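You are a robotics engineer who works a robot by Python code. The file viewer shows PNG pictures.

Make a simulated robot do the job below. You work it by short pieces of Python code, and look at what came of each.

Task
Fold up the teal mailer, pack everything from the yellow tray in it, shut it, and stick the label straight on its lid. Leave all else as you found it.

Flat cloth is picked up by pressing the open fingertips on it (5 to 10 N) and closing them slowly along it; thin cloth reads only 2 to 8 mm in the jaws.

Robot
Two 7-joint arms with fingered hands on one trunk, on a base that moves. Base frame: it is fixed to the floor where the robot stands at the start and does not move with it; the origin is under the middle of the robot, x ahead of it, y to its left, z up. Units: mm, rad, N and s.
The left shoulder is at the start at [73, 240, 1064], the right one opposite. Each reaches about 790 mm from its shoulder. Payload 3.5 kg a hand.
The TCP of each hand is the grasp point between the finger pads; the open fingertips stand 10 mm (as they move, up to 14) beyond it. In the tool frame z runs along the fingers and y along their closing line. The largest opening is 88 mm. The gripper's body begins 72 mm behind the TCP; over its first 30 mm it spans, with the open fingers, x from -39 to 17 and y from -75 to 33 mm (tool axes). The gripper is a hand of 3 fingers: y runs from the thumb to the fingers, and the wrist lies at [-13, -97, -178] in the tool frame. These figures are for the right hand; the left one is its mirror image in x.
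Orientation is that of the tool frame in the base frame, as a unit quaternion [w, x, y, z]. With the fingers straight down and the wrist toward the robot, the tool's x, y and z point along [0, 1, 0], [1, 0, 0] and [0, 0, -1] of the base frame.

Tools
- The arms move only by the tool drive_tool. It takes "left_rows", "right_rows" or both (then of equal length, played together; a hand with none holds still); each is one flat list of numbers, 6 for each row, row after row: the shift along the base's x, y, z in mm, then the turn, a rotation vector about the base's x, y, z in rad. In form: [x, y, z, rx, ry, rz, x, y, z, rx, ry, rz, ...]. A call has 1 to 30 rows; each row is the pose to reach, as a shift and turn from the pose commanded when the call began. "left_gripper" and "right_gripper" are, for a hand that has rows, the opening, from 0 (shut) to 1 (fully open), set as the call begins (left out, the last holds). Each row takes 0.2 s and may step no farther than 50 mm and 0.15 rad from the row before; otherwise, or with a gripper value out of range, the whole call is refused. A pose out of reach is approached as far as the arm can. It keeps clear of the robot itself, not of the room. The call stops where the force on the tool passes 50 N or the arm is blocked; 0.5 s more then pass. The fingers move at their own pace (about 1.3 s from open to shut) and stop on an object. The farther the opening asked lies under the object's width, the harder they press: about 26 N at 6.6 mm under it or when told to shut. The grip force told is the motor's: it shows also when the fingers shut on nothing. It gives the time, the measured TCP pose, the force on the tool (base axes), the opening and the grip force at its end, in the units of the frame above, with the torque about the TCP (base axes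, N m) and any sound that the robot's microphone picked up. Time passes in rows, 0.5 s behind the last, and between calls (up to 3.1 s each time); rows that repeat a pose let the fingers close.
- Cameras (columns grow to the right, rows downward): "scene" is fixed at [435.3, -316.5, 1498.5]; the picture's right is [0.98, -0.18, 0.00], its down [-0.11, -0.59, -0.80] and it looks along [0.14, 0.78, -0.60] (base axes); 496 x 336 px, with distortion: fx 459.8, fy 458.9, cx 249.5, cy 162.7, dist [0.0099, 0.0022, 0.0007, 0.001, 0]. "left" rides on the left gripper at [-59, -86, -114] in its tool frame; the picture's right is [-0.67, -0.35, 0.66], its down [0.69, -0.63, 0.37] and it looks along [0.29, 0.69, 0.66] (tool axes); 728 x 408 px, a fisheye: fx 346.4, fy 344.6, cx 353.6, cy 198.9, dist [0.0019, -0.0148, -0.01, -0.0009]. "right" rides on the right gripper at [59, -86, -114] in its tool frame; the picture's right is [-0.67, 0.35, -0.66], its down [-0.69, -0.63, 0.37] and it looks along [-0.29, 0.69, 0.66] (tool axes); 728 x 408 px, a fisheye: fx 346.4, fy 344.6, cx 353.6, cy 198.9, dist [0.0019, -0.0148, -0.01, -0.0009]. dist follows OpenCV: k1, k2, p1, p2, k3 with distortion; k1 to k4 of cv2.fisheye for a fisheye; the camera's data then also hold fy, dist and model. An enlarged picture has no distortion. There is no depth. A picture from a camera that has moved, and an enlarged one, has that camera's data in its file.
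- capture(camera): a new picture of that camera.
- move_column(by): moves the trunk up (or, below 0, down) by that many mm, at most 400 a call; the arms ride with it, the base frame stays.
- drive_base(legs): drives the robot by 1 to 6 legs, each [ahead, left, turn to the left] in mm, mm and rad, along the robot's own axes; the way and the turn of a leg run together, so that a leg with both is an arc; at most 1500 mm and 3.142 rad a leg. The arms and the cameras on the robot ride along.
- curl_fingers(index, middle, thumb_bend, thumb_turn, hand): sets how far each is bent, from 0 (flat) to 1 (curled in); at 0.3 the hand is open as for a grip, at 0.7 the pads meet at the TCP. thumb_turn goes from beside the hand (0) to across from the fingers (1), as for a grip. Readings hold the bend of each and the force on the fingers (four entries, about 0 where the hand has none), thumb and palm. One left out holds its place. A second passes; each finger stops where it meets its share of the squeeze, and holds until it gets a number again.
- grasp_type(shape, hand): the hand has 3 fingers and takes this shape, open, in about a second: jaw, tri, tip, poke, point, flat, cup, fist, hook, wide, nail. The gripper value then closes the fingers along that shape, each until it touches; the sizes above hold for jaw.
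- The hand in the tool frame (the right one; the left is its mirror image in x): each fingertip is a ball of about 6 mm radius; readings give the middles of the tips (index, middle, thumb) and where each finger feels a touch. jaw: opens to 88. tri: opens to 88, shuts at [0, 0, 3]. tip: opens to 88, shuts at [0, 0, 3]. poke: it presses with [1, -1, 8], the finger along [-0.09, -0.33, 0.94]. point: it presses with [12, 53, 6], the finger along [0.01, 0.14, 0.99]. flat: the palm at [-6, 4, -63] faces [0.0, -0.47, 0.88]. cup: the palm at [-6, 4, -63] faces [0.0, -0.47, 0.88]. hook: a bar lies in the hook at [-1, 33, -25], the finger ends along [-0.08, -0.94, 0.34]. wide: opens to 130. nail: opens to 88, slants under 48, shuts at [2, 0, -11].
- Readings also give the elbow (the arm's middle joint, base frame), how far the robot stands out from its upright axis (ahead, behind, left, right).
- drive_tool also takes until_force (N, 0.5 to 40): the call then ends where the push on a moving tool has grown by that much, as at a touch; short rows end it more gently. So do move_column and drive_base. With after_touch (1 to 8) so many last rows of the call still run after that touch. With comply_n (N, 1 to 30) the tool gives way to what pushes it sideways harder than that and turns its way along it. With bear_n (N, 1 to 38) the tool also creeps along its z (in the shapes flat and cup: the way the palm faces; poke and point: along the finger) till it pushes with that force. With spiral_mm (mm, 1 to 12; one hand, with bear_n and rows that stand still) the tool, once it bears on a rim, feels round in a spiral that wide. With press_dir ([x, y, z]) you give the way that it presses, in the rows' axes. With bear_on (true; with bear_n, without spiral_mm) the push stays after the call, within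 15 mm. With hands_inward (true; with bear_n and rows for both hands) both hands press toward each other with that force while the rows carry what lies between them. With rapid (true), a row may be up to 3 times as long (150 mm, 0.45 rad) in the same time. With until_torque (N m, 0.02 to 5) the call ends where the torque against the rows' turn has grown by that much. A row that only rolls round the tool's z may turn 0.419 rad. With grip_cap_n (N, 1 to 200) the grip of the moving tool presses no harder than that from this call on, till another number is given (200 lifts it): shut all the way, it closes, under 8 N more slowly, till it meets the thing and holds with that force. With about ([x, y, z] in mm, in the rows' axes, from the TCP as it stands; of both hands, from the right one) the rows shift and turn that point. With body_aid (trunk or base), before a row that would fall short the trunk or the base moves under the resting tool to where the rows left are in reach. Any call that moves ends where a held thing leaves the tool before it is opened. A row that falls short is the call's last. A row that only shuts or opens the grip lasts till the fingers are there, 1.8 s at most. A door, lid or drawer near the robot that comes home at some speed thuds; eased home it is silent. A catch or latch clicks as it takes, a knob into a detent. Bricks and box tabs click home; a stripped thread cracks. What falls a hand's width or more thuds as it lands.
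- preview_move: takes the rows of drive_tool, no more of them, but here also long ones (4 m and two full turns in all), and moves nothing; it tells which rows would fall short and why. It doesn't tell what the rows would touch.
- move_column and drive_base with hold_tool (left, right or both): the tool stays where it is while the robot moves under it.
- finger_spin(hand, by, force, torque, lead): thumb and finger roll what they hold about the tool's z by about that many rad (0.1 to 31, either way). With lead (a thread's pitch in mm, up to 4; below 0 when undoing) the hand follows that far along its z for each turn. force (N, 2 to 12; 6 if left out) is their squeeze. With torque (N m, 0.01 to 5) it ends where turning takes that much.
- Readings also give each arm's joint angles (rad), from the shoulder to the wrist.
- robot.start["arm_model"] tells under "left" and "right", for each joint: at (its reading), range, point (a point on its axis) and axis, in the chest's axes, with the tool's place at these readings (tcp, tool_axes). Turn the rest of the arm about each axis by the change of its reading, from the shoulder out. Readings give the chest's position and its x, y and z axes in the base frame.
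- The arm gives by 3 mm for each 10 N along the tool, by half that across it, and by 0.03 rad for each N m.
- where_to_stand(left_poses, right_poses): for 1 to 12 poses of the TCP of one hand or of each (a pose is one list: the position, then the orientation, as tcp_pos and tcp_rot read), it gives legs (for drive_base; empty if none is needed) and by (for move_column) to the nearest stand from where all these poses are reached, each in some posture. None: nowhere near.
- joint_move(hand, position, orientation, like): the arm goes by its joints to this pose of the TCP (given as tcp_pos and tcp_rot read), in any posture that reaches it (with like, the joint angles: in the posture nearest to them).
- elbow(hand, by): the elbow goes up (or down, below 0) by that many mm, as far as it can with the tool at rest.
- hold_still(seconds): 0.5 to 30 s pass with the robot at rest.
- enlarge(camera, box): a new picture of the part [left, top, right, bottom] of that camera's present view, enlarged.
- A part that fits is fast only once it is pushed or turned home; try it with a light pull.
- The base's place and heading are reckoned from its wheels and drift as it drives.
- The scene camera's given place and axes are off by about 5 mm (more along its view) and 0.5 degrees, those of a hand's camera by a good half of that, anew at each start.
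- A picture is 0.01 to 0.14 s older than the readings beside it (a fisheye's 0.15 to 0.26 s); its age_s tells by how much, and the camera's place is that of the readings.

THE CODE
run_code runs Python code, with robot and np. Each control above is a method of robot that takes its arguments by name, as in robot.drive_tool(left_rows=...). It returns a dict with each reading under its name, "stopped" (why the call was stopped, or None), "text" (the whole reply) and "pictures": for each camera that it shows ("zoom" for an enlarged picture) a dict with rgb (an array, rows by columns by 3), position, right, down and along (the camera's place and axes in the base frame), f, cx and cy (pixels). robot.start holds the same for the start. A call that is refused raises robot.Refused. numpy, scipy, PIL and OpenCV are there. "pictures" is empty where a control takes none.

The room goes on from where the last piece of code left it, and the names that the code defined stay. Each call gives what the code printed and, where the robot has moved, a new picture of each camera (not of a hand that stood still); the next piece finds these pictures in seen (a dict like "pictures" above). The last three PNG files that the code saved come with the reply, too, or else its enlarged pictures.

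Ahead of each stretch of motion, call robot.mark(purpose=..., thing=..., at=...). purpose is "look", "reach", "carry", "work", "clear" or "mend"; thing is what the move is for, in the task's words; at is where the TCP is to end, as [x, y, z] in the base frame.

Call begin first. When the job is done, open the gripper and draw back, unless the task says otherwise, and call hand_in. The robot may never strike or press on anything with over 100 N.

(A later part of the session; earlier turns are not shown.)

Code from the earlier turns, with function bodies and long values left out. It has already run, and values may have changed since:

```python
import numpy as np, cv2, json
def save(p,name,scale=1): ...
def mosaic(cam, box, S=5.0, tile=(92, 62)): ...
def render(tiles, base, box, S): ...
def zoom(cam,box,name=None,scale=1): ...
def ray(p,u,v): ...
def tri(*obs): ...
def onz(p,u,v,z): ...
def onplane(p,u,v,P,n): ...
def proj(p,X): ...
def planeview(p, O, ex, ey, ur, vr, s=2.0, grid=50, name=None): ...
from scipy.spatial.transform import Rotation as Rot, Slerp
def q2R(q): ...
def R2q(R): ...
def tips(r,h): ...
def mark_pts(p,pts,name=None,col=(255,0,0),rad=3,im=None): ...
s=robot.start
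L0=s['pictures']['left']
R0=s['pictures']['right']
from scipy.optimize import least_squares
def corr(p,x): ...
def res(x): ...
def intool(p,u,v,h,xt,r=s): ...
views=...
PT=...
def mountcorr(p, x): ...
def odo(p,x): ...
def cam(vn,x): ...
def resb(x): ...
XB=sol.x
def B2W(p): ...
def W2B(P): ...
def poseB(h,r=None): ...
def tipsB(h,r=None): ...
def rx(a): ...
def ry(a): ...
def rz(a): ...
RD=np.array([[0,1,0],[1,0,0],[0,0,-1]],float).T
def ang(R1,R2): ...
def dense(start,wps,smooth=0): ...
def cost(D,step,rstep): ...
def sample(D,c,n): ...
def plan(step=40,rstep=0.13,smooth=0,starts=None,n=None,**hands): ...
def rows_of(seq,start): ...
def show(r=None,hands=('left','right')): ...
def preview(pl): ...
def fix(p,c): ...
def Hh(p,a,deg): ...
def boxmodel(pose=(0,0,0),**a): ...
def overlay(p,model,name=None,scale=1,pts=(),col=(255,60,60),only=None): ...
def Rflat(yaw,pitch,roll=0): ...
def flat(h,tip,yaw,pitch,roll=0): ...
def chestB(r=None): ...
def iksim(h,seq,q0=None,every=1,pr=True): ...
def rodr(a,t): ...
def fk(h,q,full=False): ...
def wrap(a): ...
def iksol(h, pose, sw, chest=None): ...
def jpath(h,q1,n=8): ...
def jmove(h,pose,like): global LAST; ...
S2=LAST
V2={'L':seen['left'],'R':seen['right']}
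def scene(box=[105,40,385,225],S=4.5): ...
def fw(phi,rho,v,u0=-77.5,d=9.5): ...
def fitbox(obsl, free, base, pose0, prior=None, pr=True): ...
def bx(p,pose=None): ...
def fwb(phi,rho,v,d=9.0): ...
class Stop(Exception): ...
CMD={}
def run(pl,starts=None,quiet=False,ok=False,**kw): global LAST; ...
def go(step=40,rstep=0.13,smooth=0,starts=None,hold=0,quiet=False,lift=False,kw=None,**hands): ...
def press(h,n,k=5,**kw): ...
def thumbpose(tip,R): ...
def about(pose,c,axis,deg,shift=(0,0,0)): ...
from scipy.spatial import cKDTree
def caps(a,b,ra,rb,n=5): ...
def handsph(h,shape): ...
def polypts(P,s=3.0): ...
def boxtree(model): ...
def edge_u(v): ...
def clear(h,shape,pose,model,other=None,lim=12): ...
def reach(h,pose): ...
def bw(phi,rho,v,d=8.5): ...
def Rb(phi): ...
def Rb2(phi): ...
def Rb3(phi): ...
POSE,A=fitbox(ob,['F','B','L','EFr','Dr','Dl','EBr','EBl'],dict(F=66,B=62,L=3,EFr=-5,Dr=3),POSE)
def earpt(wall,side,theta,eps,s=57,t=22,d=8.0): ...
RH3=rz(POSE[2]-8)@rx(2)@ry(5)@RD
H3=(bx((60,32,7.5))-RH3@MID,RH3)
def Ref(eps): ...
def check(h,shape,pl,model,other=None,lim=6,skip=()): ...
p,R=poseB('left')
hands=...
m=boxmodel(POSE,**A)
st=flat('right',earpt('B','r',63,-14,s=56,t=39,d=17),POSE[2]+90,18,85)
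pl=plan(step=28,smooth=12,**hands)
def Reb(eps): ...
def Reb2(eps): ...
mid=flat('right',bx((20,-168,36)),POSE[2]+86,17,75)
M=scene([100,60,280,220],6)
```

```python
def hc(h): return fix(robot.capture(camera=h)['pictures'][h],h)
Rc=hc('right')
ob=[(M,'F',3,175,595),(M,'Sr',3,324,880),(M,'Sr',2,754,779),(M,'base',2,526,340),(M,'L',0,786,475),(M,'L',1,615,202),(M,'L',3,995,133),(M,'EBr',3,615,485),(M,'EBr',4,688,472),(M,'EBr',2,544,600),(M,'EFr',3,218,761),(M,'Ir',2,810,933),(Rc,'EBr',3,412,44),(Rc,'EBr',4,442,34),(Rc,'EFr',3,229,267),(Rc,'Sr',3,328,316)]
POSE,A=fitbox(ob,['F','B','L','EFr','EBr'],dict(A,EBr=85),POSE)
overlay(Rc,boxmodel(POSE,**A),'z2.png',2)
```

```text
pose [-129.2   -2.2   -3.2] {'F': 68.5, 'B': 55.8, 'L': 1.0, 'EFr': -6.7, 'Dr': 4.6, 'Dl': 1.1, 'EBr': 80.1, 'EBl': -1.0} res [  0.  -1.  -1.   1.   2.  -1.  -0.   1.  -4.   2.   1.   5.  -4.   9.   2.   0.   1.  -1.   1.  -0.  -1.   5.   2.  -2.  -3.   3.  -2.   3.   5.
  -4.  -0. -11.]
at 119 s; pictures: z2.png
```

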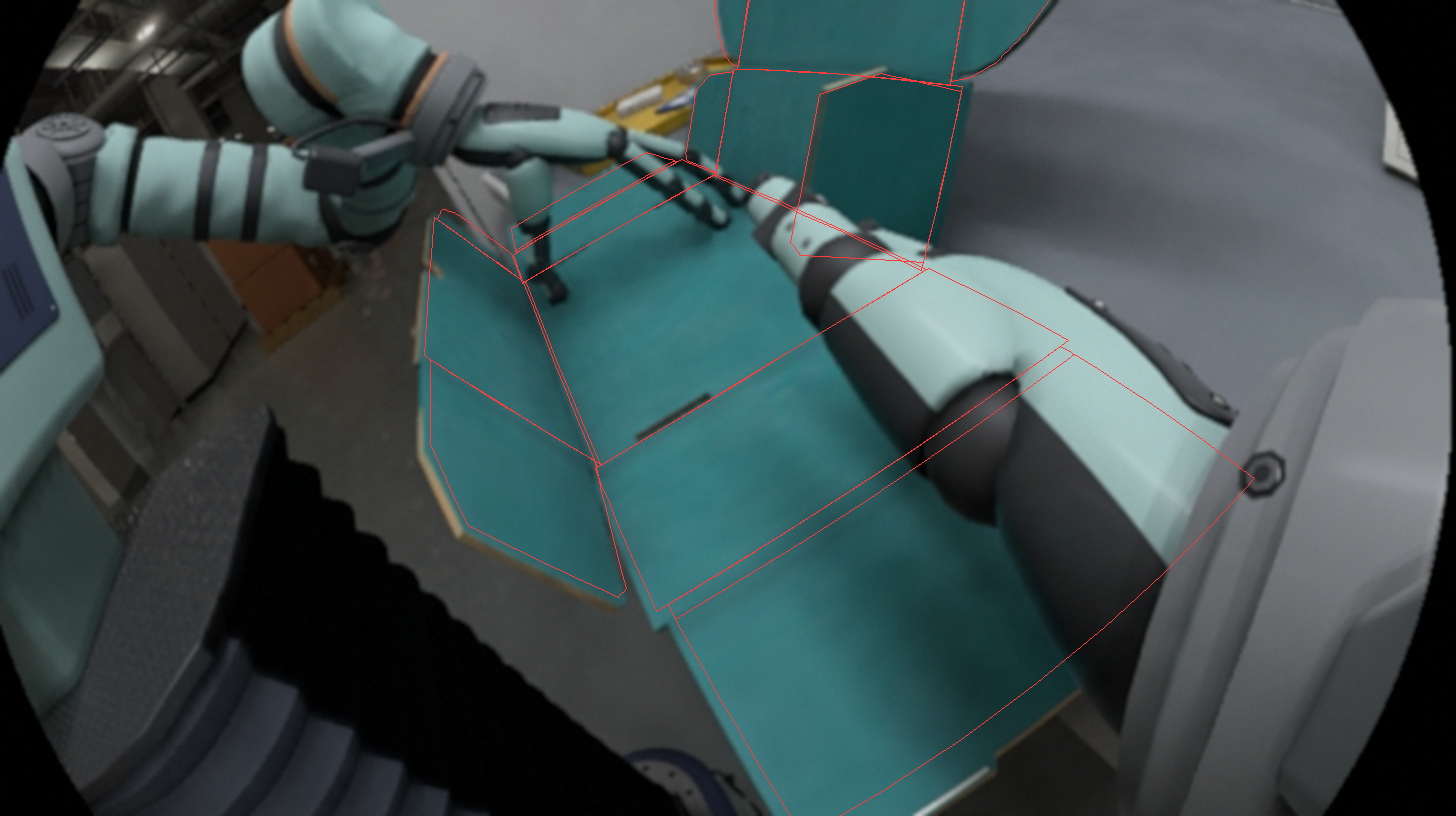

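```python
views['Lz']=(V2['Lz'],'left',1,1.5,S2);views['Rz']=(V2['Rz'],'right',1,1.5,S2)
PT['bFR'].update(Lz=(968,532),Rz=(308,266));PT['bBR'].update(Lz=(710,431),Rz=(592,416));PT['bRIB'].update(Lz=(917,250));PT['bLIF'].update(Lz=(471,823));PT['bRH'].update(Lz=(649,417))
PT['bFWR']=dict(MA=(240,729),ZL=(850,606),Rz=(80,146));PT['bFWL']=dict(Rb1=(430,967),Lz=(670,926))
PT['bFE']=dict(MA=(329,815),ZL=(944,412),Rz=(344,565));PT['bDR']=dict(Lz=(637,353),Rz=(907,685),ZL=(462,359));PT['bER']=dict(MA=(891,627),Rz=(826,693),ZL=(570,357),Rb2=(1002,239))
names=list(PT)
X0=np.array([tri(*[(views[v][0],q[0]/views[v][3],q[1]/views[v][3]) for v,q in PT[n].items()])[0] for n in names])
tl,tr=tips(S2,'left'),tips(S2,'right')
obs2=[(tl[2],(656,308)),(tl[0],(868,268)),(tr[1],(449,593)),(tr[0],(388,593))]
own=[('right',R0,tips(s,'right'),[(371,181),(385,198),(293,355)]),('left',L0,tips(s,'left'),[(336,186),(319,203),(415,363)])]
def resb2(x):
    out=[resb(x),[(x[21]-862.2)/0.4]]
    sc=odo(corr(V2['S'],x[0:6]),x[18:21]);out+=[(proj(sc,X)*2.5-np.array(q))/4 for X,q in obs2]
    for h,p,T_,qs in own: out.append((proj(mountcorr(p,x[6:12] if h=='left' else x[12:18]),T_)-np.array(qs)).ravel()/3)
    return np.concatenate(out)
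sol=least_squares(resb2,np.r_[XB[:22],X0.ravel()],loss='soft_l1');XB=sol.x
print(XB[:6],XB[6:12],XB[12:18],XB[18:22],np.sqrt(np.mean(resb2(XB)**2)),resb2(XB)[-20:].round(1))
W={n:X for n,X in zip(names,XB[22:].reshape(-1,3))}
for n in names: print(n,W2B(W[n]).round(1),end='; ')
M=scene([100,60,280,220],6);Rc=hc('right')
ob=[((M if o[0]['rgb'].shape[0]>500 else Rc),)+o[1:] for o in ob]
POSE,A=fitbox(ob,['F','B','L','EFr','EBr'],A,POSE)
overlay(Rc,boxmodel(POSE,**A),'z2.png',2);overlay(hc('left'),boxmodel(POSE,**A),'z3.png',2)
```

```text
[ 0.0023 -0.0023 -0.0016 -5.5573 -2.1801  3.0932] [ 0.0041 -0.0037 -0.0051  3.5454  1.9521  2.2774] [-0.0032 -0.0082 -0.007  -0.3937  3.3314  0.1357] [ -1.0341  -4.3297  -0.0043 862.2027] 1.0697191958219237 [ 0.6 -1.2  1.  -0.  -0.   1.3  0.4  1.2 -0.6  0.2 -0.5  0.3 -0.7 -1.4  0.4 -0.5  0.7 -0.6 -1.2 -1.1]
bFL [-77.9 117.4   0.1]; bBL [ 78.8 117.5   0. ]; bFR [ -77.5 -119.7    0. ]; bBR [  79.1 -119.7    0.1]; bLIF [-69.8 281.   -0.1]; bLIB [ 70.9 280.9  -0.1]; bRIF [ -69.6 -282.2    0.1]; bRIB [  70.6 -282.6    0. ]; bRH [ 156.8 -112.1   -0.1]; bLH [156.9 109.7  -0. ]; bLE [136.5 189.2  -0.2]; bLFE [-136.4  188.6    0.1]; bLD [272.8 177.5  -0.2]; r1 [-77.5 465.3  21. ]; r2 [-36.5 469.1  20.2]; r3 [-31.5 400.6  20.2]; r4 [-71.2 397.3  20. ]; g1 [ 14.7 510.6  14.8]; g2 [ 66.3 489.9  14.2]; g3 [ 45.5 439.1  13.9]; g4 [ -5.7 459.3  14.3]; u1 [ 12.6 382.3   6.1]; u2 [ 78.5 415.    6.8]; u3 [100.8 369.7   6.8]; u4 [ 36.2 337.2   6.6]; m1 [106.9 495.1  19.6]; m2 [103.4 474.4  19.3]; m3 [100.  454.   19.1]; l1 [  35.6 -624.8   73.3]; l2 [ -77.3 -610.9   72.9]; l3 [  27.  -700.3   73. ]; k1 [ 120.5 -608.    11.2]; k2 [ 128.3 -506.9   10.8]; k3 [ 152.2 -610.3   67.6]; bFWR [-153.9 -119.    -0.1]; bFWL [-153.2  117.1   -0.1]; bFE [-135.4 -190.4    0.3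]; bDR [ 270.5 -179.4    0.1]; bER [ 137.8 -189.9    0.1]; pose [-129.5   -6.5   -3.3] {'F': 68.5, 'B': 55.9, 'L': 0.7, 'EFr': -6.3, 'Dr': 4.6, 'Dl': 1.1, 'EBr': 80.2, 'EBl': -1.0} res [ 0. -1. -1.  0.  1. -2.  1. -1. -5.  1.  2.  4. -4.  9.  0. -0.  0. -1.  1. -1. -0.  4.  1. -3.  0.  3.  1.  2.  5. -1.  1. -6.]
at 119 s; pictures: z2.png, z3.png
```

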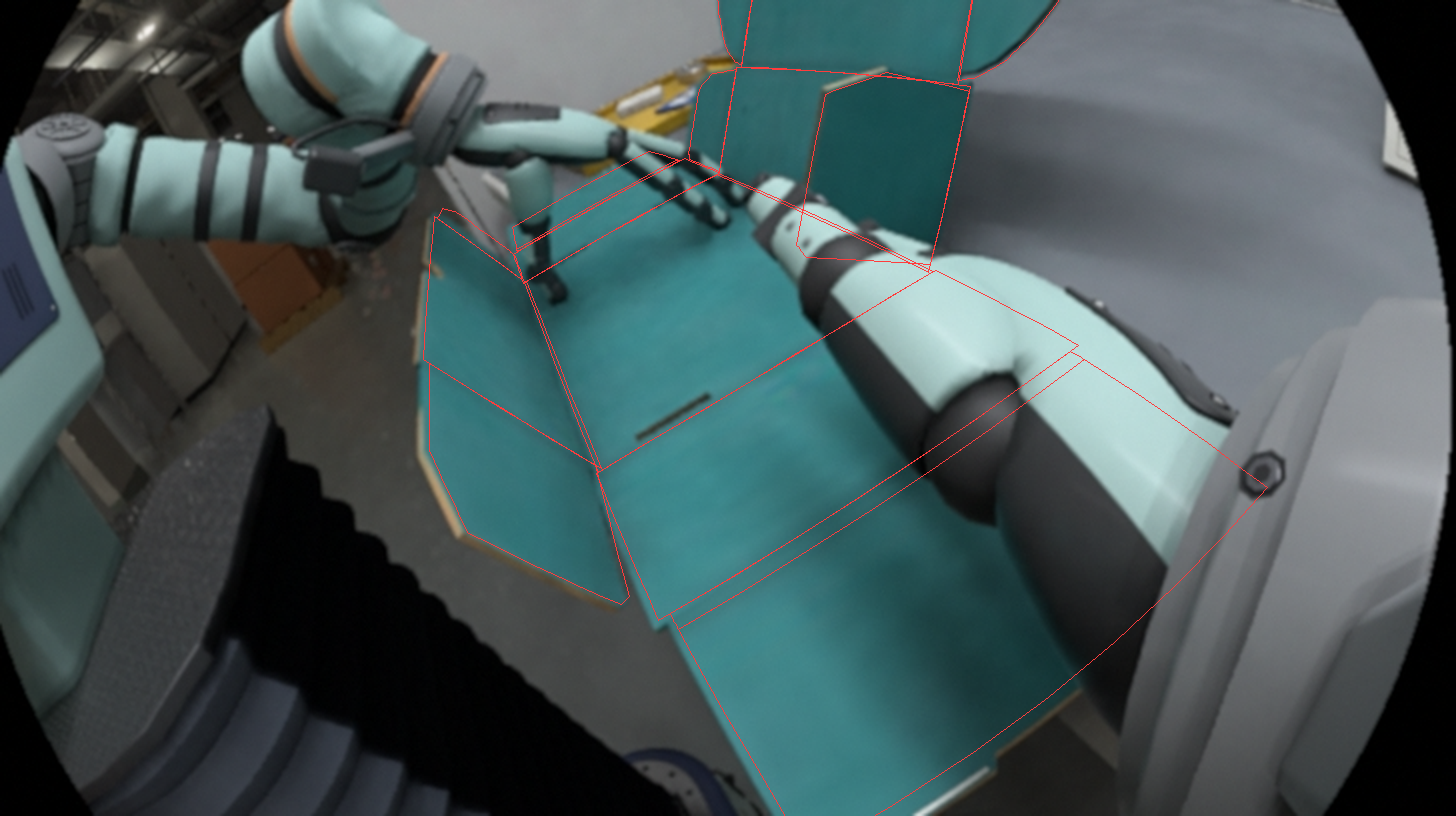

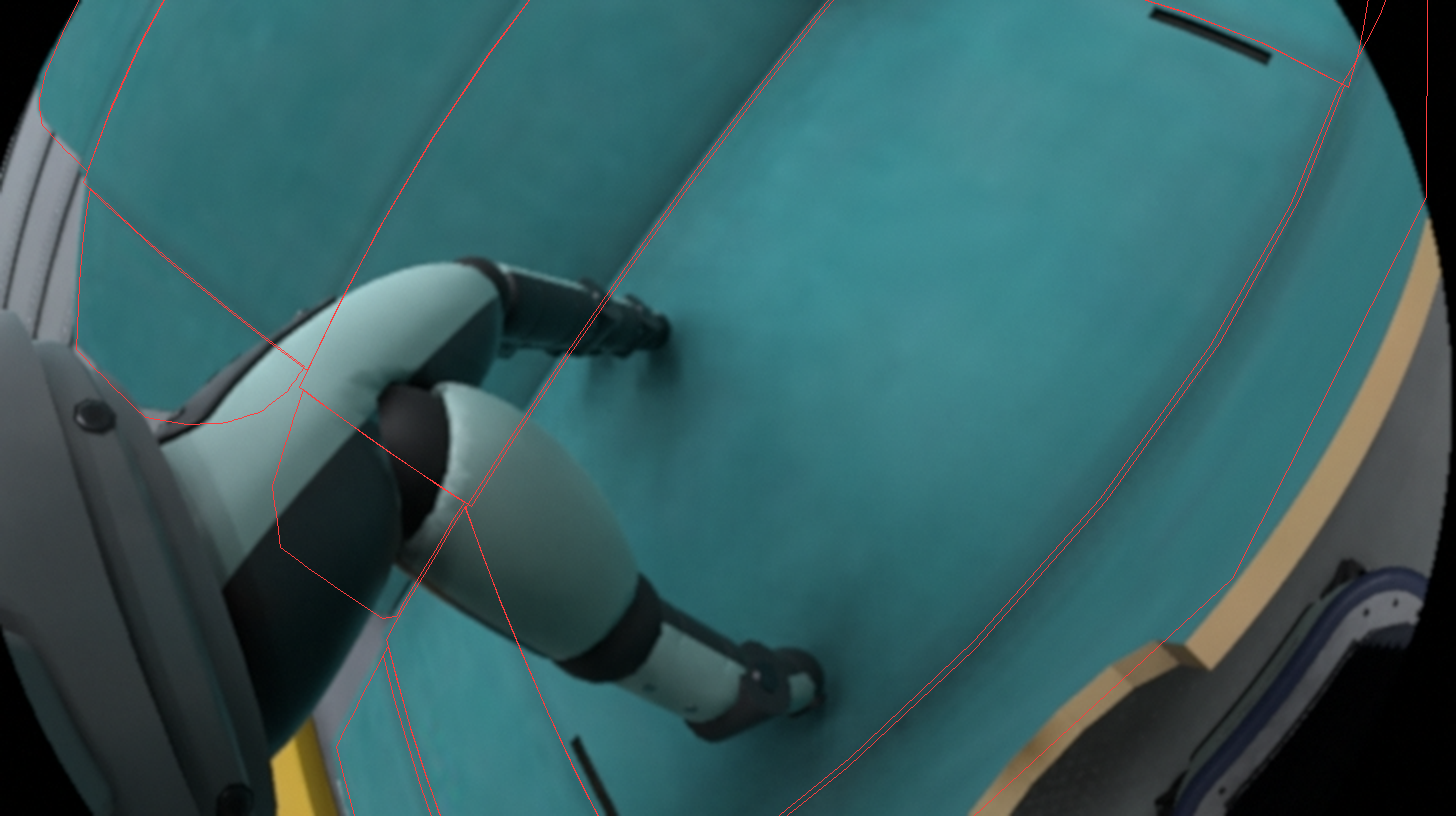

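```python
def Ref(eps,th=None):
    th=th or np.interp(eps,[0,30,90,150],[69,76,75,68])
    return flat('right',earpt('F','r',th,eps,t=np.interp(eps,[0,40],[27,19])),POSE[2]+np.interp(eps,[0,60,150],[80,88,98]),np.interp(eps,[0,90,150],[18,16,22]),75)
st=flat('right',earpt('F','r',68,-16,s=57,t=34,d=14),POSE[2]+80,18,75)
w1=[flat('right',bx((-30,-208,36)),POSE[2]+84,17,75),flat('right',bx((-85,-214,30)),POSE[2]+82,17,75),flat('right',bx((-118,-200,20)),POSE[2]+80,18,75),st]
pl=plan(step=24,smooth=12,right=w1);check('right','flat',pl['right'],boxmodel(POSE,**A),('hold',poseB('left')))
w2=[Ref(e) for e in range(-2,159,10)]
for e in(90,130,158): print(e,clear('right','flat',Ref(e),boxmodel(POSE,**dict(A,F=np.interp(e,[0,30,90,150],[69,76,75,68]),EFr=e)),('hold',poseB('left')),6))
preview(plan(step=24,right=w1+w2))
robot.mark(purpose='reach',thing='front right ear of the teal mailer',at=B2W(st[0]).round().tolist())
go(step=24,smooth=12,right=w1,quiet=True)
robot.mark(purpose='work',thing='front right ear of the teal mailer',at=B2W(w2[-1][0]).round().tolist())
go(step=12,right=w2,hold=1)
M=scene([100,60,280,220],6);overlay(M,boxmodel(POSE,**dict(A,F=68,EFr=155)),'z1.png')
```

```text
90 ['mid_tip-EFr 3']
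130 ['mid_tip-EFr 3', 'idx_tip-EFr 4']
158 ['mid_tip-EFr 3', 'idx_tip-EFr 3']
16 rows: every row is in reach
right fingertips at the last pose, as now bent (base frame): [[361.0, 527.0, 909.0], [364.0, 529.0, 889.0], [356.0, 496.0, 943.0]]
t 124.2 stopped None []
right tcp [-253.  -129.5   39. ] y [ 0.58  0.81 -0.13] z [-0.77  0.48 -0.42] F [-0.1 -1.4  0.1] w 80.7 ff [0.4, 0.3, 0.0, 0.0, 0.1, 0.0]
   tips [[-192.9, -71.5, 46.1], [-184.7, -68.2, 27.2], [-205.9, -98.6, 80.3]] q [0.316, 0.675, -0.223, 1.922, 2.412, -1.838, 0.761] elbow [-426. -416.   56.]
  >> ['left_still pressing with: 14', 'left_touch: [[-8.1, 61.3, -0.5], -, [1.0, -41.9, 8.6]]', 'right_touch: [[10.9, 80.1, -15.6], -, -]', "right joints allow a turn about the tool's z of: [2.269, -0.698]"]
at 124 s; pictures: scene, right, z1.png
```

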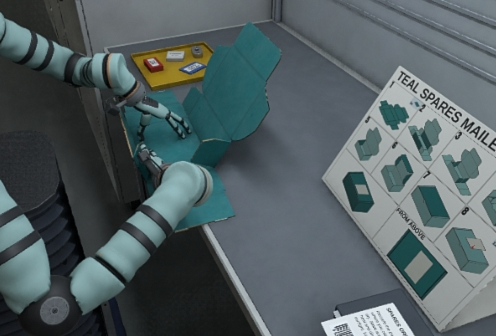

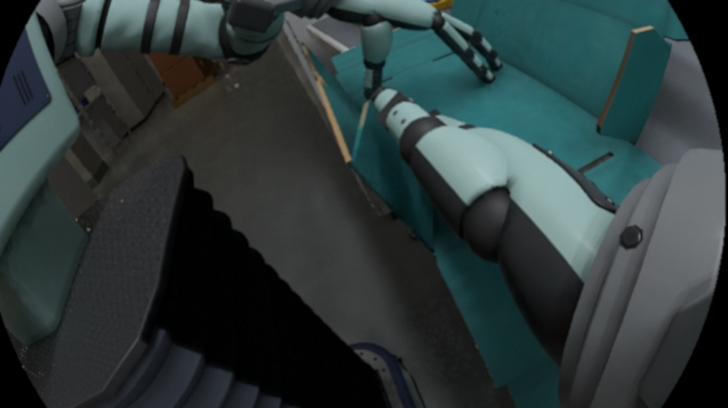

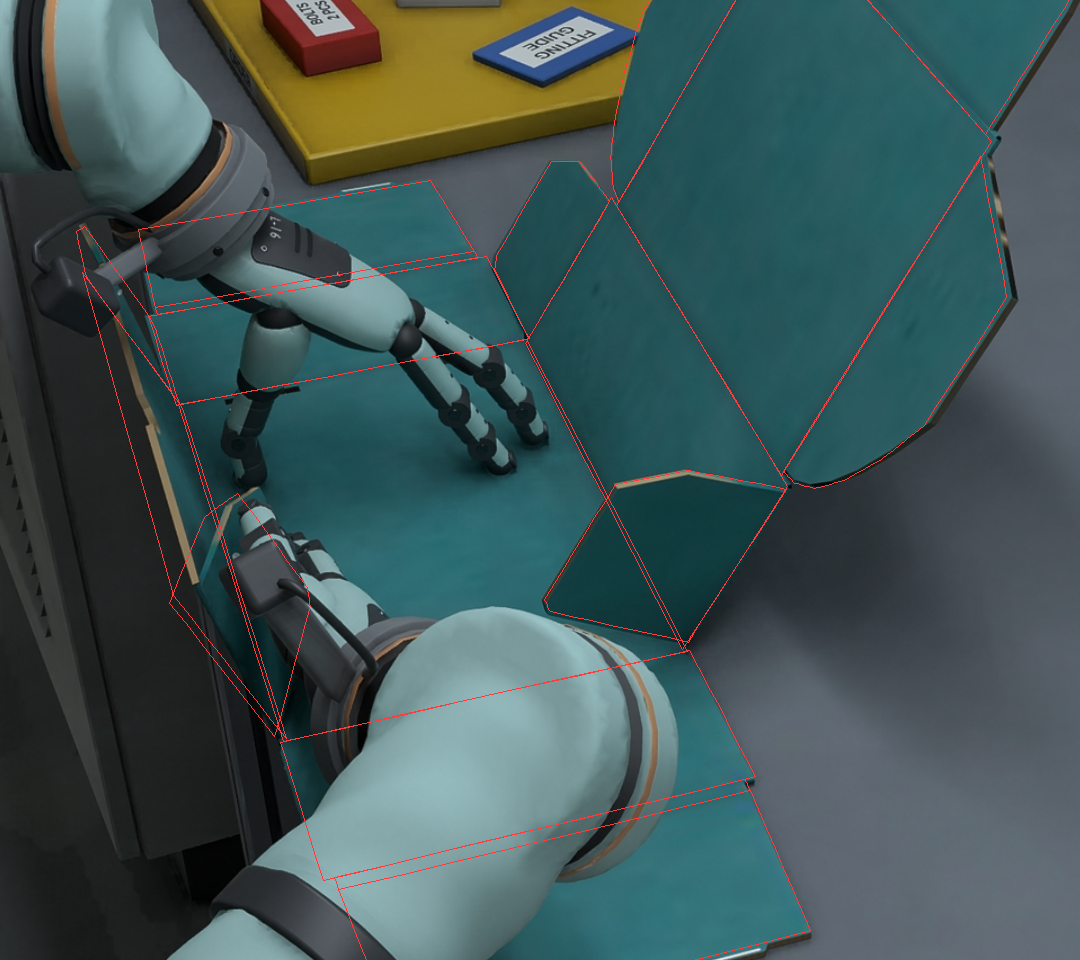

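```python
y=POSE[2]
w1=[Ref(e,76) for e in range(146,85,-12)]+[flat('right',bx((-30,-140,34)),y+86,16,75),flat('right',bx((-85,-146,44)),y+78,14,75),flat('right',bx((-108,-128,50)),y+70,12,75),flat('right',bx((-104,-102,52)),y+64,10,75)]
w2=[flat('right',bx((-86,-98,53)),y+62,10,75)]
w3=[flat('right',bx((-102,-112,52)),y+64,10,75),flat('right',bx((-125,-170,35)),y+72,8,80)]
pl=plan(step=18,smooth=8,right=w1,starts={'right':CMD['right']});check('right','flat',pl['right'][4:],boxmodel(POSE,**dict(A,F=78,EFr=90)),('hold',poseB('left')))
robot.mark(purpose='work',thing='front wall of the teal mailer',at=B2W(w2[-1][0]).round().tolist())
go(step=18,smooth=6,right=w1+w2+[w2[0]],starts={'right':CMD['right']},hold=1)
robot.mark(purpose='reach',thing='right side wall of the teal mailer',at=B2W(w3[-1][0]).round().tolist())
go(step=22,smooth=8,right=w3,starts={'right':CMD['right']})
M=scene([100,60,280,220],6);overlay(M,boxmodel(POSE,**dict(A,F=80,EFr=90)),'z1.png')
overlay(hc('right'),boxmodel(POSE,**dict(A,F=80,EFr=90)),'z2.png',2)
```

```text
t 127.5 stopped None []
right tcp [-308.6 -110.8   53.2] y [0.95 0.32 0.03] z [-0.3   0.91 -0.3 ] F [ 0.3 -0.8  0.3] w 80.7 ff [0.0, 0.3, 0.0, 0.0, 0.0, 0.1]
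   tips [[-227.3, -101.6, 71.2], [-220.6, -98.7, 51.6], [-257.1, -121.3, 99.3]] q [-0.305, 0.291, 0.065, 2.386, 1.951, -1.484, 0.702] elbow [-623. -322.   18.]
  >> ['left_still pressing with: 14', 'left_touch: [[-7.3, 63.0, 0.6], -, [1.5, -42.6, 8.1]]', 'right_touch: [-, [-12.6, 94.8, -13.7], -]', "right joints allow a turn about the tool's z of: [0.349, -1.396]"]
t 129.0 stopped None []
right tcp [-347.7 -195.8   40.2] y [0.88 0.47 0.01] z [-0.45  0.86 -0.22] F [-0.4  0.3 -0.2] w 80.7 ff [0.0, 0.1, 0.1, 0.1, 0.1, 0.0]
   tips [[-267.9, -174.7, 54.8], [-260.7, -170.9, 35.2], [-292.5, -200.8, 82.8]] q [-0.379, 0.517, 0.218, 2.185, 2.468, -1.672, 0.532] elbow [-641. -387.   53.]
  >> ['left_still pressing with: 14', 'left_touch: [[-8.3, 63.1, -0.3], -, [1.5, -42.0, 8.1]]', "right joints allow a turn about the tool's z of: [2.618, -0.524]"]
at 129 s; pictures: scene, right, z1.png, z2.png
```

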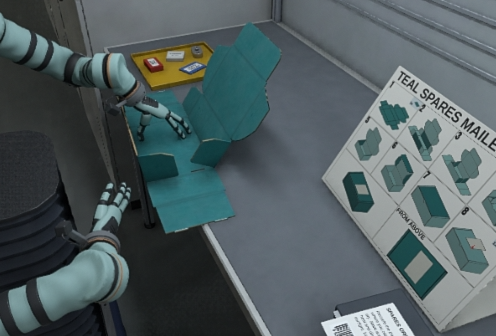

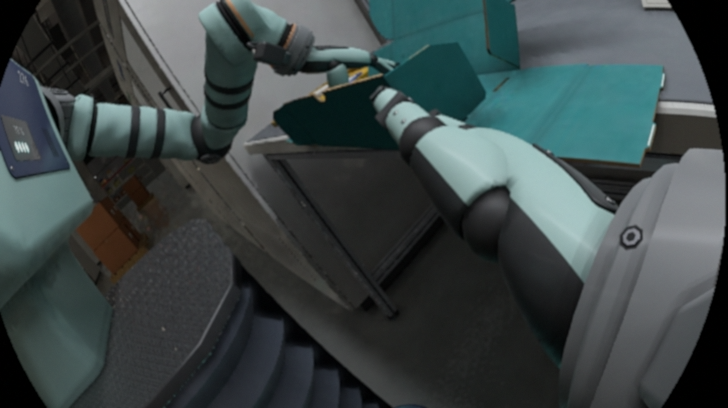

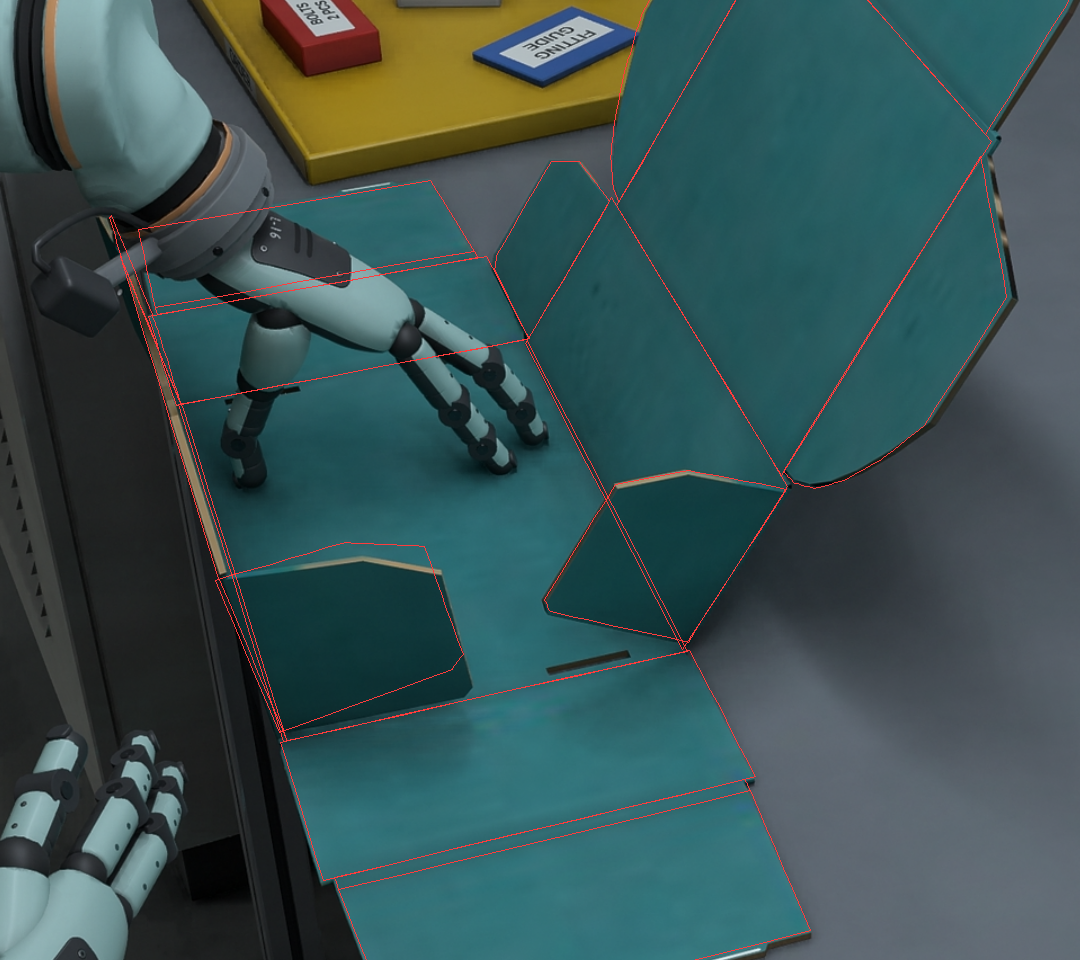

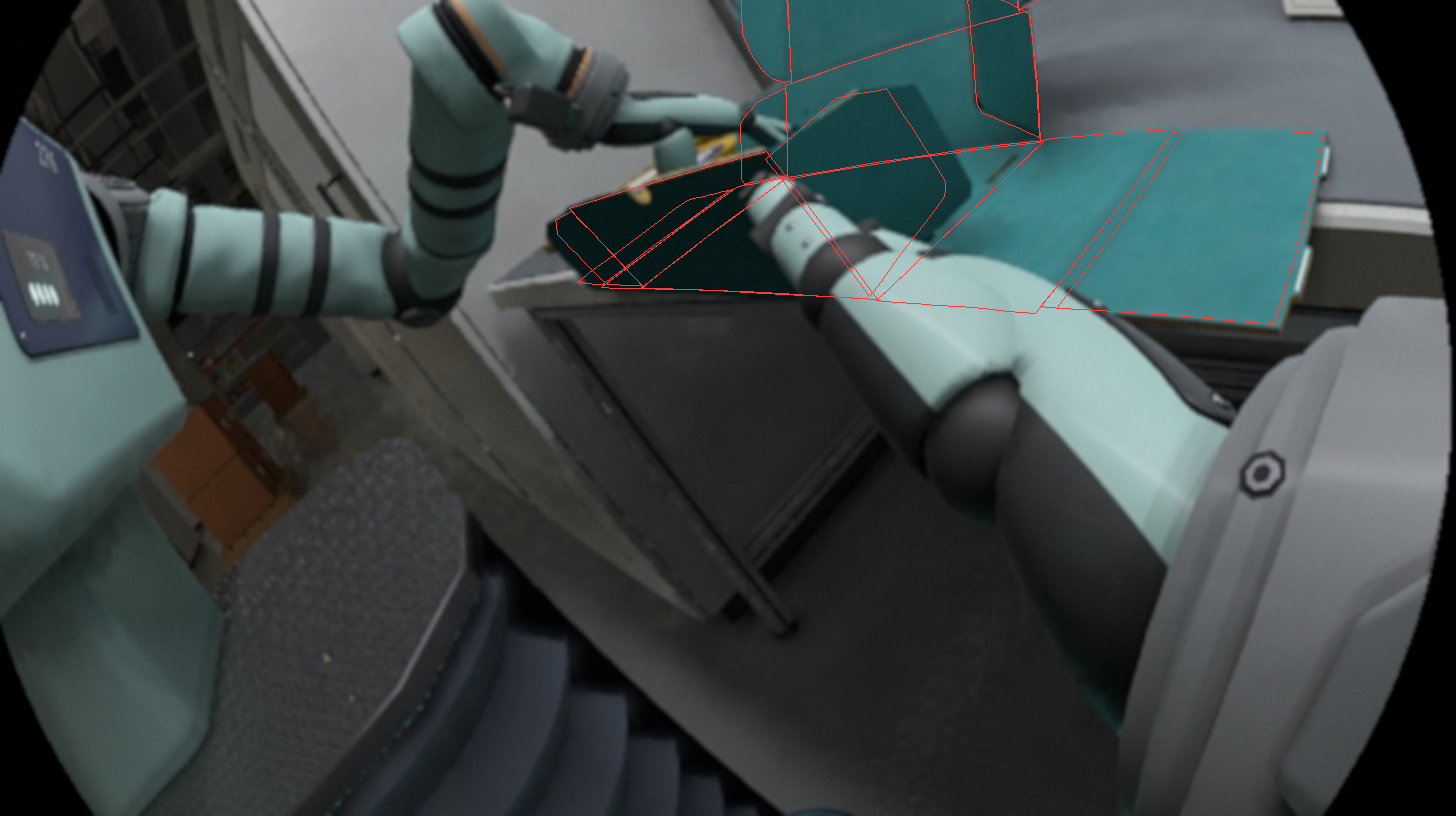

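```python
A.update(F=80.5,EFr=80)
def Rzy(z,y):
    z=np.array(z,float);z/=np.linalg.norm(z);y=np.array(y,float);y-=z*(y@z);y/=np.linalg.norm(y);return np.stack([np.cross(y,z),y,z],1)
def slerp(R0,R1,t): return Rot.from_rotvec(Rot.from_matrix(R1@R0.T).as_rotvec()*t).as_matrix()@R0
def touchpose(h,shape,R,pt,n,P,parts=('mid','mid_tip','idx','idx_tip'),ref=None,gap=0.0):
    # fingertips' middle over pt, moved along -n until a finger meets the panel P
    S_=handsph(h,shape);c=np.vstack([S_[k][0] for k in parts]);r=np.concatenate([S_[k][1] for k in parts])
    if ref is None: ref=(S_['mid_tip'][0][0]+S_['idx_tip'][0][0])/2
    T=cKDTree(polypts(P,1.5)[0]);p=pt+n*45-R@ref
    for i in range(60):
        d=(T.query(p+c@R.T)[0]-r).min()-gap
        if d<0.1:break
        p=p-n*d*0.8
    return (p,R)
def outer(P,side_hint):
    _,n=polypts(P,20);return n
def sidepose(h,sig,beta,u,r,t,shape='open',b1=None,RSx=None):
    sd='r' if h=='right' else 'l';sg=-1 if sd=='r' else 1
    a=dict(A);a['S'+sd]=sig;a['I'+sd]=beta
    if b1 is not None:a['I1'+sd]=b1
    m=boxmodel(POSE,**a);P=m['I'+sd]
    g=np.radians(sig+beta);Z=rz(POSE[2]);d=Z@np.array([0,sg*np.cos(g),np.sin(g)]);n=Z@np.array([0,sg*np.sin(g),-np.cos(g)])
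    pt=(P[0]+P[1])/2+Z@np.array([u,0,0])+d*r+n*3
    Rh=Z@Rzy((0.1,-sg,0),(1,0,0));RS=Z@(RSx if RSx is not None else ry(-12)@rz(-90*sg)@RD)
    return touchpose(h,shape,slerp(Rh,RS,t),pt,n,P+n*3),m
key=[(0,0,-58,50,0),(8,3,-56,50,0),(20,6,-45,50,0),(35,6,-22,52,0.03),(50,6,0,54,0.12),(65,6,5,56,0.24),(80,6,5,56,0.34),(90,6,5,56,0.42),(90,25,5,56,0.5),(90,50,5,56,0.58),(90,75,5,56,0.66)]
W1=[]
for k in key:
    po,m=sidepose('right',*k);W1.append(po)
    print(k,po[0].round(0),reach('right',po),[c for c in clear('right','open',po,m,('hold',poseB('left')),8) if 'tip-Ir' not in c])
pre=(W1[0][0]+[-4,0,-9],W1[0][1])
preview(plan(right=[(pre[0]+[-30,0,10],pre[1]),pre]+W1))
```

```text
(0, 0, -58, 50, 0) [-251. -253.  -17.] 392 ['idx-Ir 2']
(8, 3, -56, 50, 0) [-249. -254.    9.] 373 ['idx-Ir 2']
(20, 6, -45, 50, 0) [-238. -249.   40.] 351 ['idx-Ir 4']
(35, 6, -22, 52, 0.03) [-215. -238.   73.] 338 ['idx-Ir 6']
(50, 6, 0, 54, 0.12) [-191. -223.   97.] 339 ['idx-Ir 7']
(65, 6, 5, 56, 0.24) [-182. -201.  114.] 339 ['idx-Ir 7']
(80, 6, 5, 56, 0.34) [-177. -172.  123.] 335 []
(90, 6, 5, 56, 0.42) [-172. -153.  124.] 336 []
(90, 25, 5, 56, 0.5) [-167. -138.  120.] 341 []
(90, 50, 5, 56, 0.58) [-161. -121.  109.] 347 []
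(90, 75, 5, 56, 0.66) [-155. -111.   91.] 354 []
20 rows: every row is in reach
right fingertips at the last pose, as now bent (base frame): [[429.0, 564.0, 1003.0], [448.0, 568.0, 996.0], [400.0, 531.0, 1015.0]]
at 129 s; pictures: scene
```

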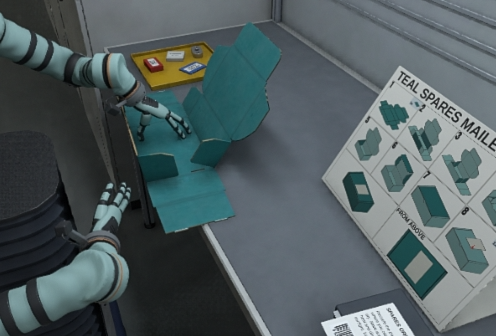

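```python
key[0]=(0,0,-50,50,0);key[1]=(8,3,-49,50,0);key[2]=(20,6,-42,50,0)
W1=[sidepose('right',*k)[0] for k in key];pre=(W1[0][0]+[-3,0,-8],W1[0][1])
robot.mark(purpose='reach',thing='right side wall of the teal mailer',at=B2W(pre[0]).round().tolist())
LAST=robot.grasp_type(shape='jaw',hand='right')
w0=[(pre[0]+[-48,0,6],pre[1]),(pre[0]+[-25,0,-1],pre[1]),pre]
pl=plan(step=25,smooth=10,right=w0);check('right','open',pl['right'],boxmodel(POSE,**A))
go(step=25,smooth=10,right=w0,quiet=True)
robot.mark(purpose='work',thing='right side wall of the teal mailer',at=B2W(W1[7][0]).round().tolist())
go(step=13,rstep=0.09,smooth=8,right=W1[:8],hold=1);show(hands=['left'])
M=scene([100,60,280,220],6);overlay(M,boxmodel(POSE,**dict(A,Sr=90,Ir=6)),'z1.png')
```

```text
t 136.5 stopped None []
right tcp [-172.9 -153.6  123. ] y [0.8  0.44 0.39] z [-0.14  0.78 -0.61] F [-1.3 -1.3  0. ] w 79.1 ff [0.8, 0.0, 0.1, 0.0, 0.0, 0.0]
   tips [[-138.9, -128.2, 143.1], [-127.8, -132.0, 134.3], [-213.6, -175.7, 103.3]] q [0.197, 0.641, 0.098, 2.168, 2.012, -1.316, 0.435] elbow [-461. -415.   48.]
  >> ['left_still pressing with: 14', 'left_touch: [[-7.9, 64.0, -1.7], -, [1.7, -41.5, 7.7]]', 'right_touch: [[8.0, 52.6, 6.7], -, -]', "right joints allow a turn about the tool's z of: [2.793, -1.222]"]
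t 136.5 stopped None []
left tcp [-147.2   32.9    5.8] y [ 0.98 -0.19 -0.08] z [-0.07  0.05 -1.  ] F [ 0.9 -0.7 13.6] w 86.2 ff [5.7, 0.3, 0.1, 0.0, 7.6, 0.1]
   tips [[-87.0, 13.0, 4.6], [-68.9, 26.8, 6.5], [-184.5, 43.7, 6.6]] q [0.852, 0.45, -0.885, 2.093, 1.18, -2.239, 1.85] elbow [-286.  318.   92.]
  >> ['left_still pressing with: 14', 'left_touch: [[-7.9, 64.0, -1.7], -, [1.7, -41.5, 7.7]]', 'right_touch: [[8.0, 52.6, 6.7], -, -]', "right joints allow a turn about the tool's z of: [2.793, -1.222]"]
at 137 s; pictures: scene, right, z1.png
```

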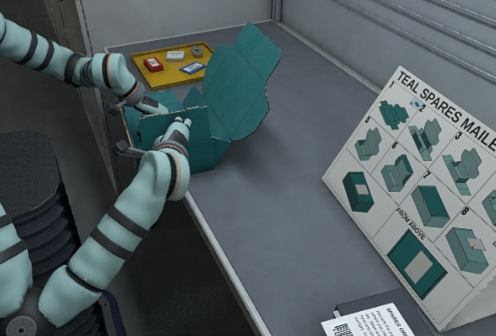

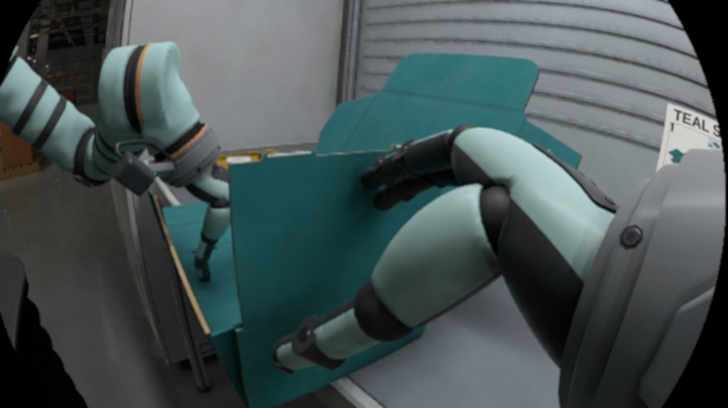

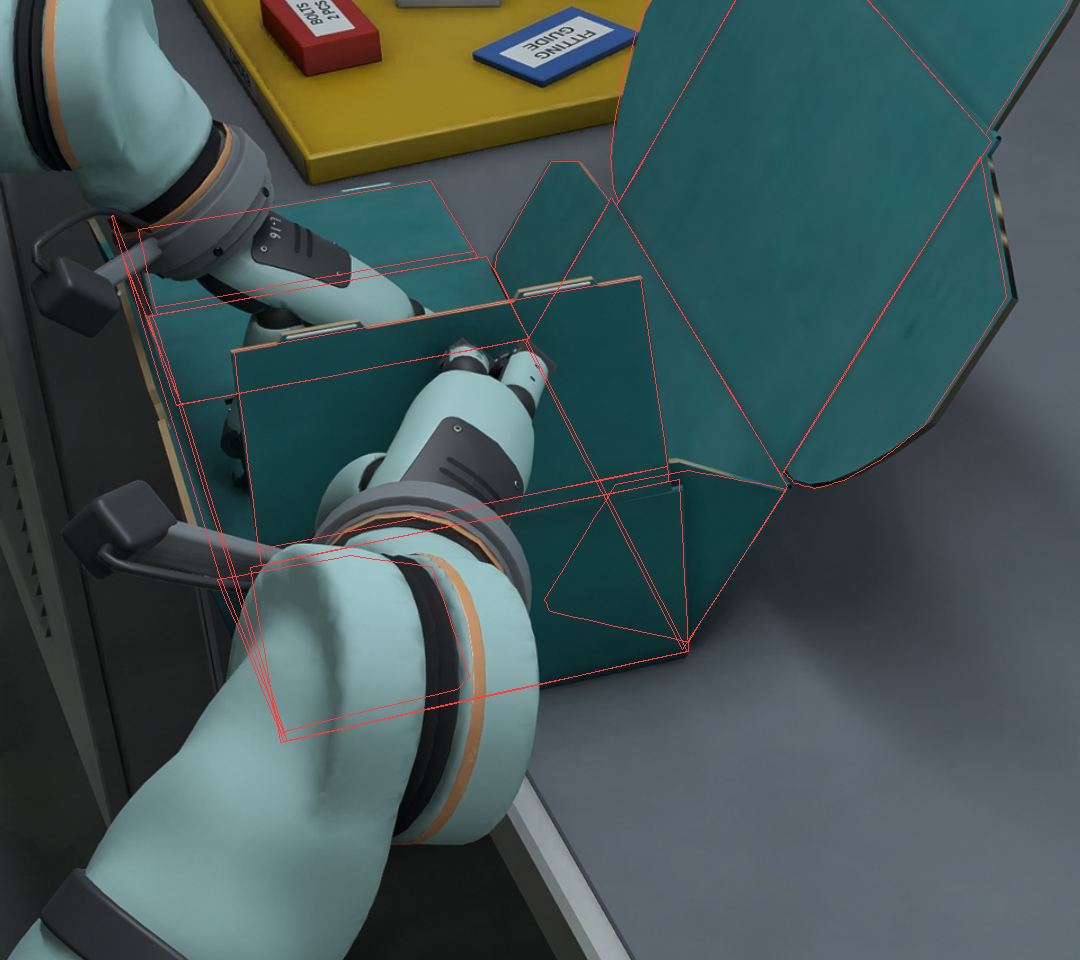

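```python
w=[W1[8],W1[9],sidepose('right',90,62,5,56,0.62)[0]]
robot.mark(purpose='work',thing='right inner wall of the teal mailer',at=B2W(w[-1][0]).round().tolist())
go(step=9,rstep=0.07,smooth=6,right=w,starts={'right':CMD['right']},hold=2)
M=scene([100,60,280,220],6);overlay(M,boxmodel(POSE,**dict(A,Sr=90,Ir=62)),'z1.png')
save(zoom('scene',[185,120,245,175]),'z2.png',2)
```

```text
t 139.6 stopped None [('left_mean force', [0.81, -0.41, 13.47]), ('right_mean force', [-0.48, -2.57, 2.02])]
right tcp [-156.9 -114.1  100.5] y [0.57 0.73 0.39] z [-0.11  0.53 -0.84] F [-0.4 -2.7  1.9] w 81.9 ff [0.0, 2.8, 0.0, 0.1, 0.1, 0.0]
   tips [[-133.2, -74.7, 120.3], [-121.6, -79.2, 113.2], [-185.6, -150.5, 81.0]] q [0.41, 0.651, -0.093, 2.121, 1.909, -1.473, 0.283] elbow [-396. -408.   60.]
  >> ['left_mean force: [0.81, -0.41, 13.47]', 'left_still pressing with: 14', 'left_touch: [[-7.5, 63.4, -1.2], -, [1.7, -41.6, 8.4]]', 'right_mean force: [-0.48, -2.57, 2.02]', 'right_touch: [-, [-13.0, 52.5, 9.8], -]', "right joints allow a turn about the tool's z of: [1.745, -1.396]"]
at 140 s; pictures: scene, right, z1.png, z2.png
```

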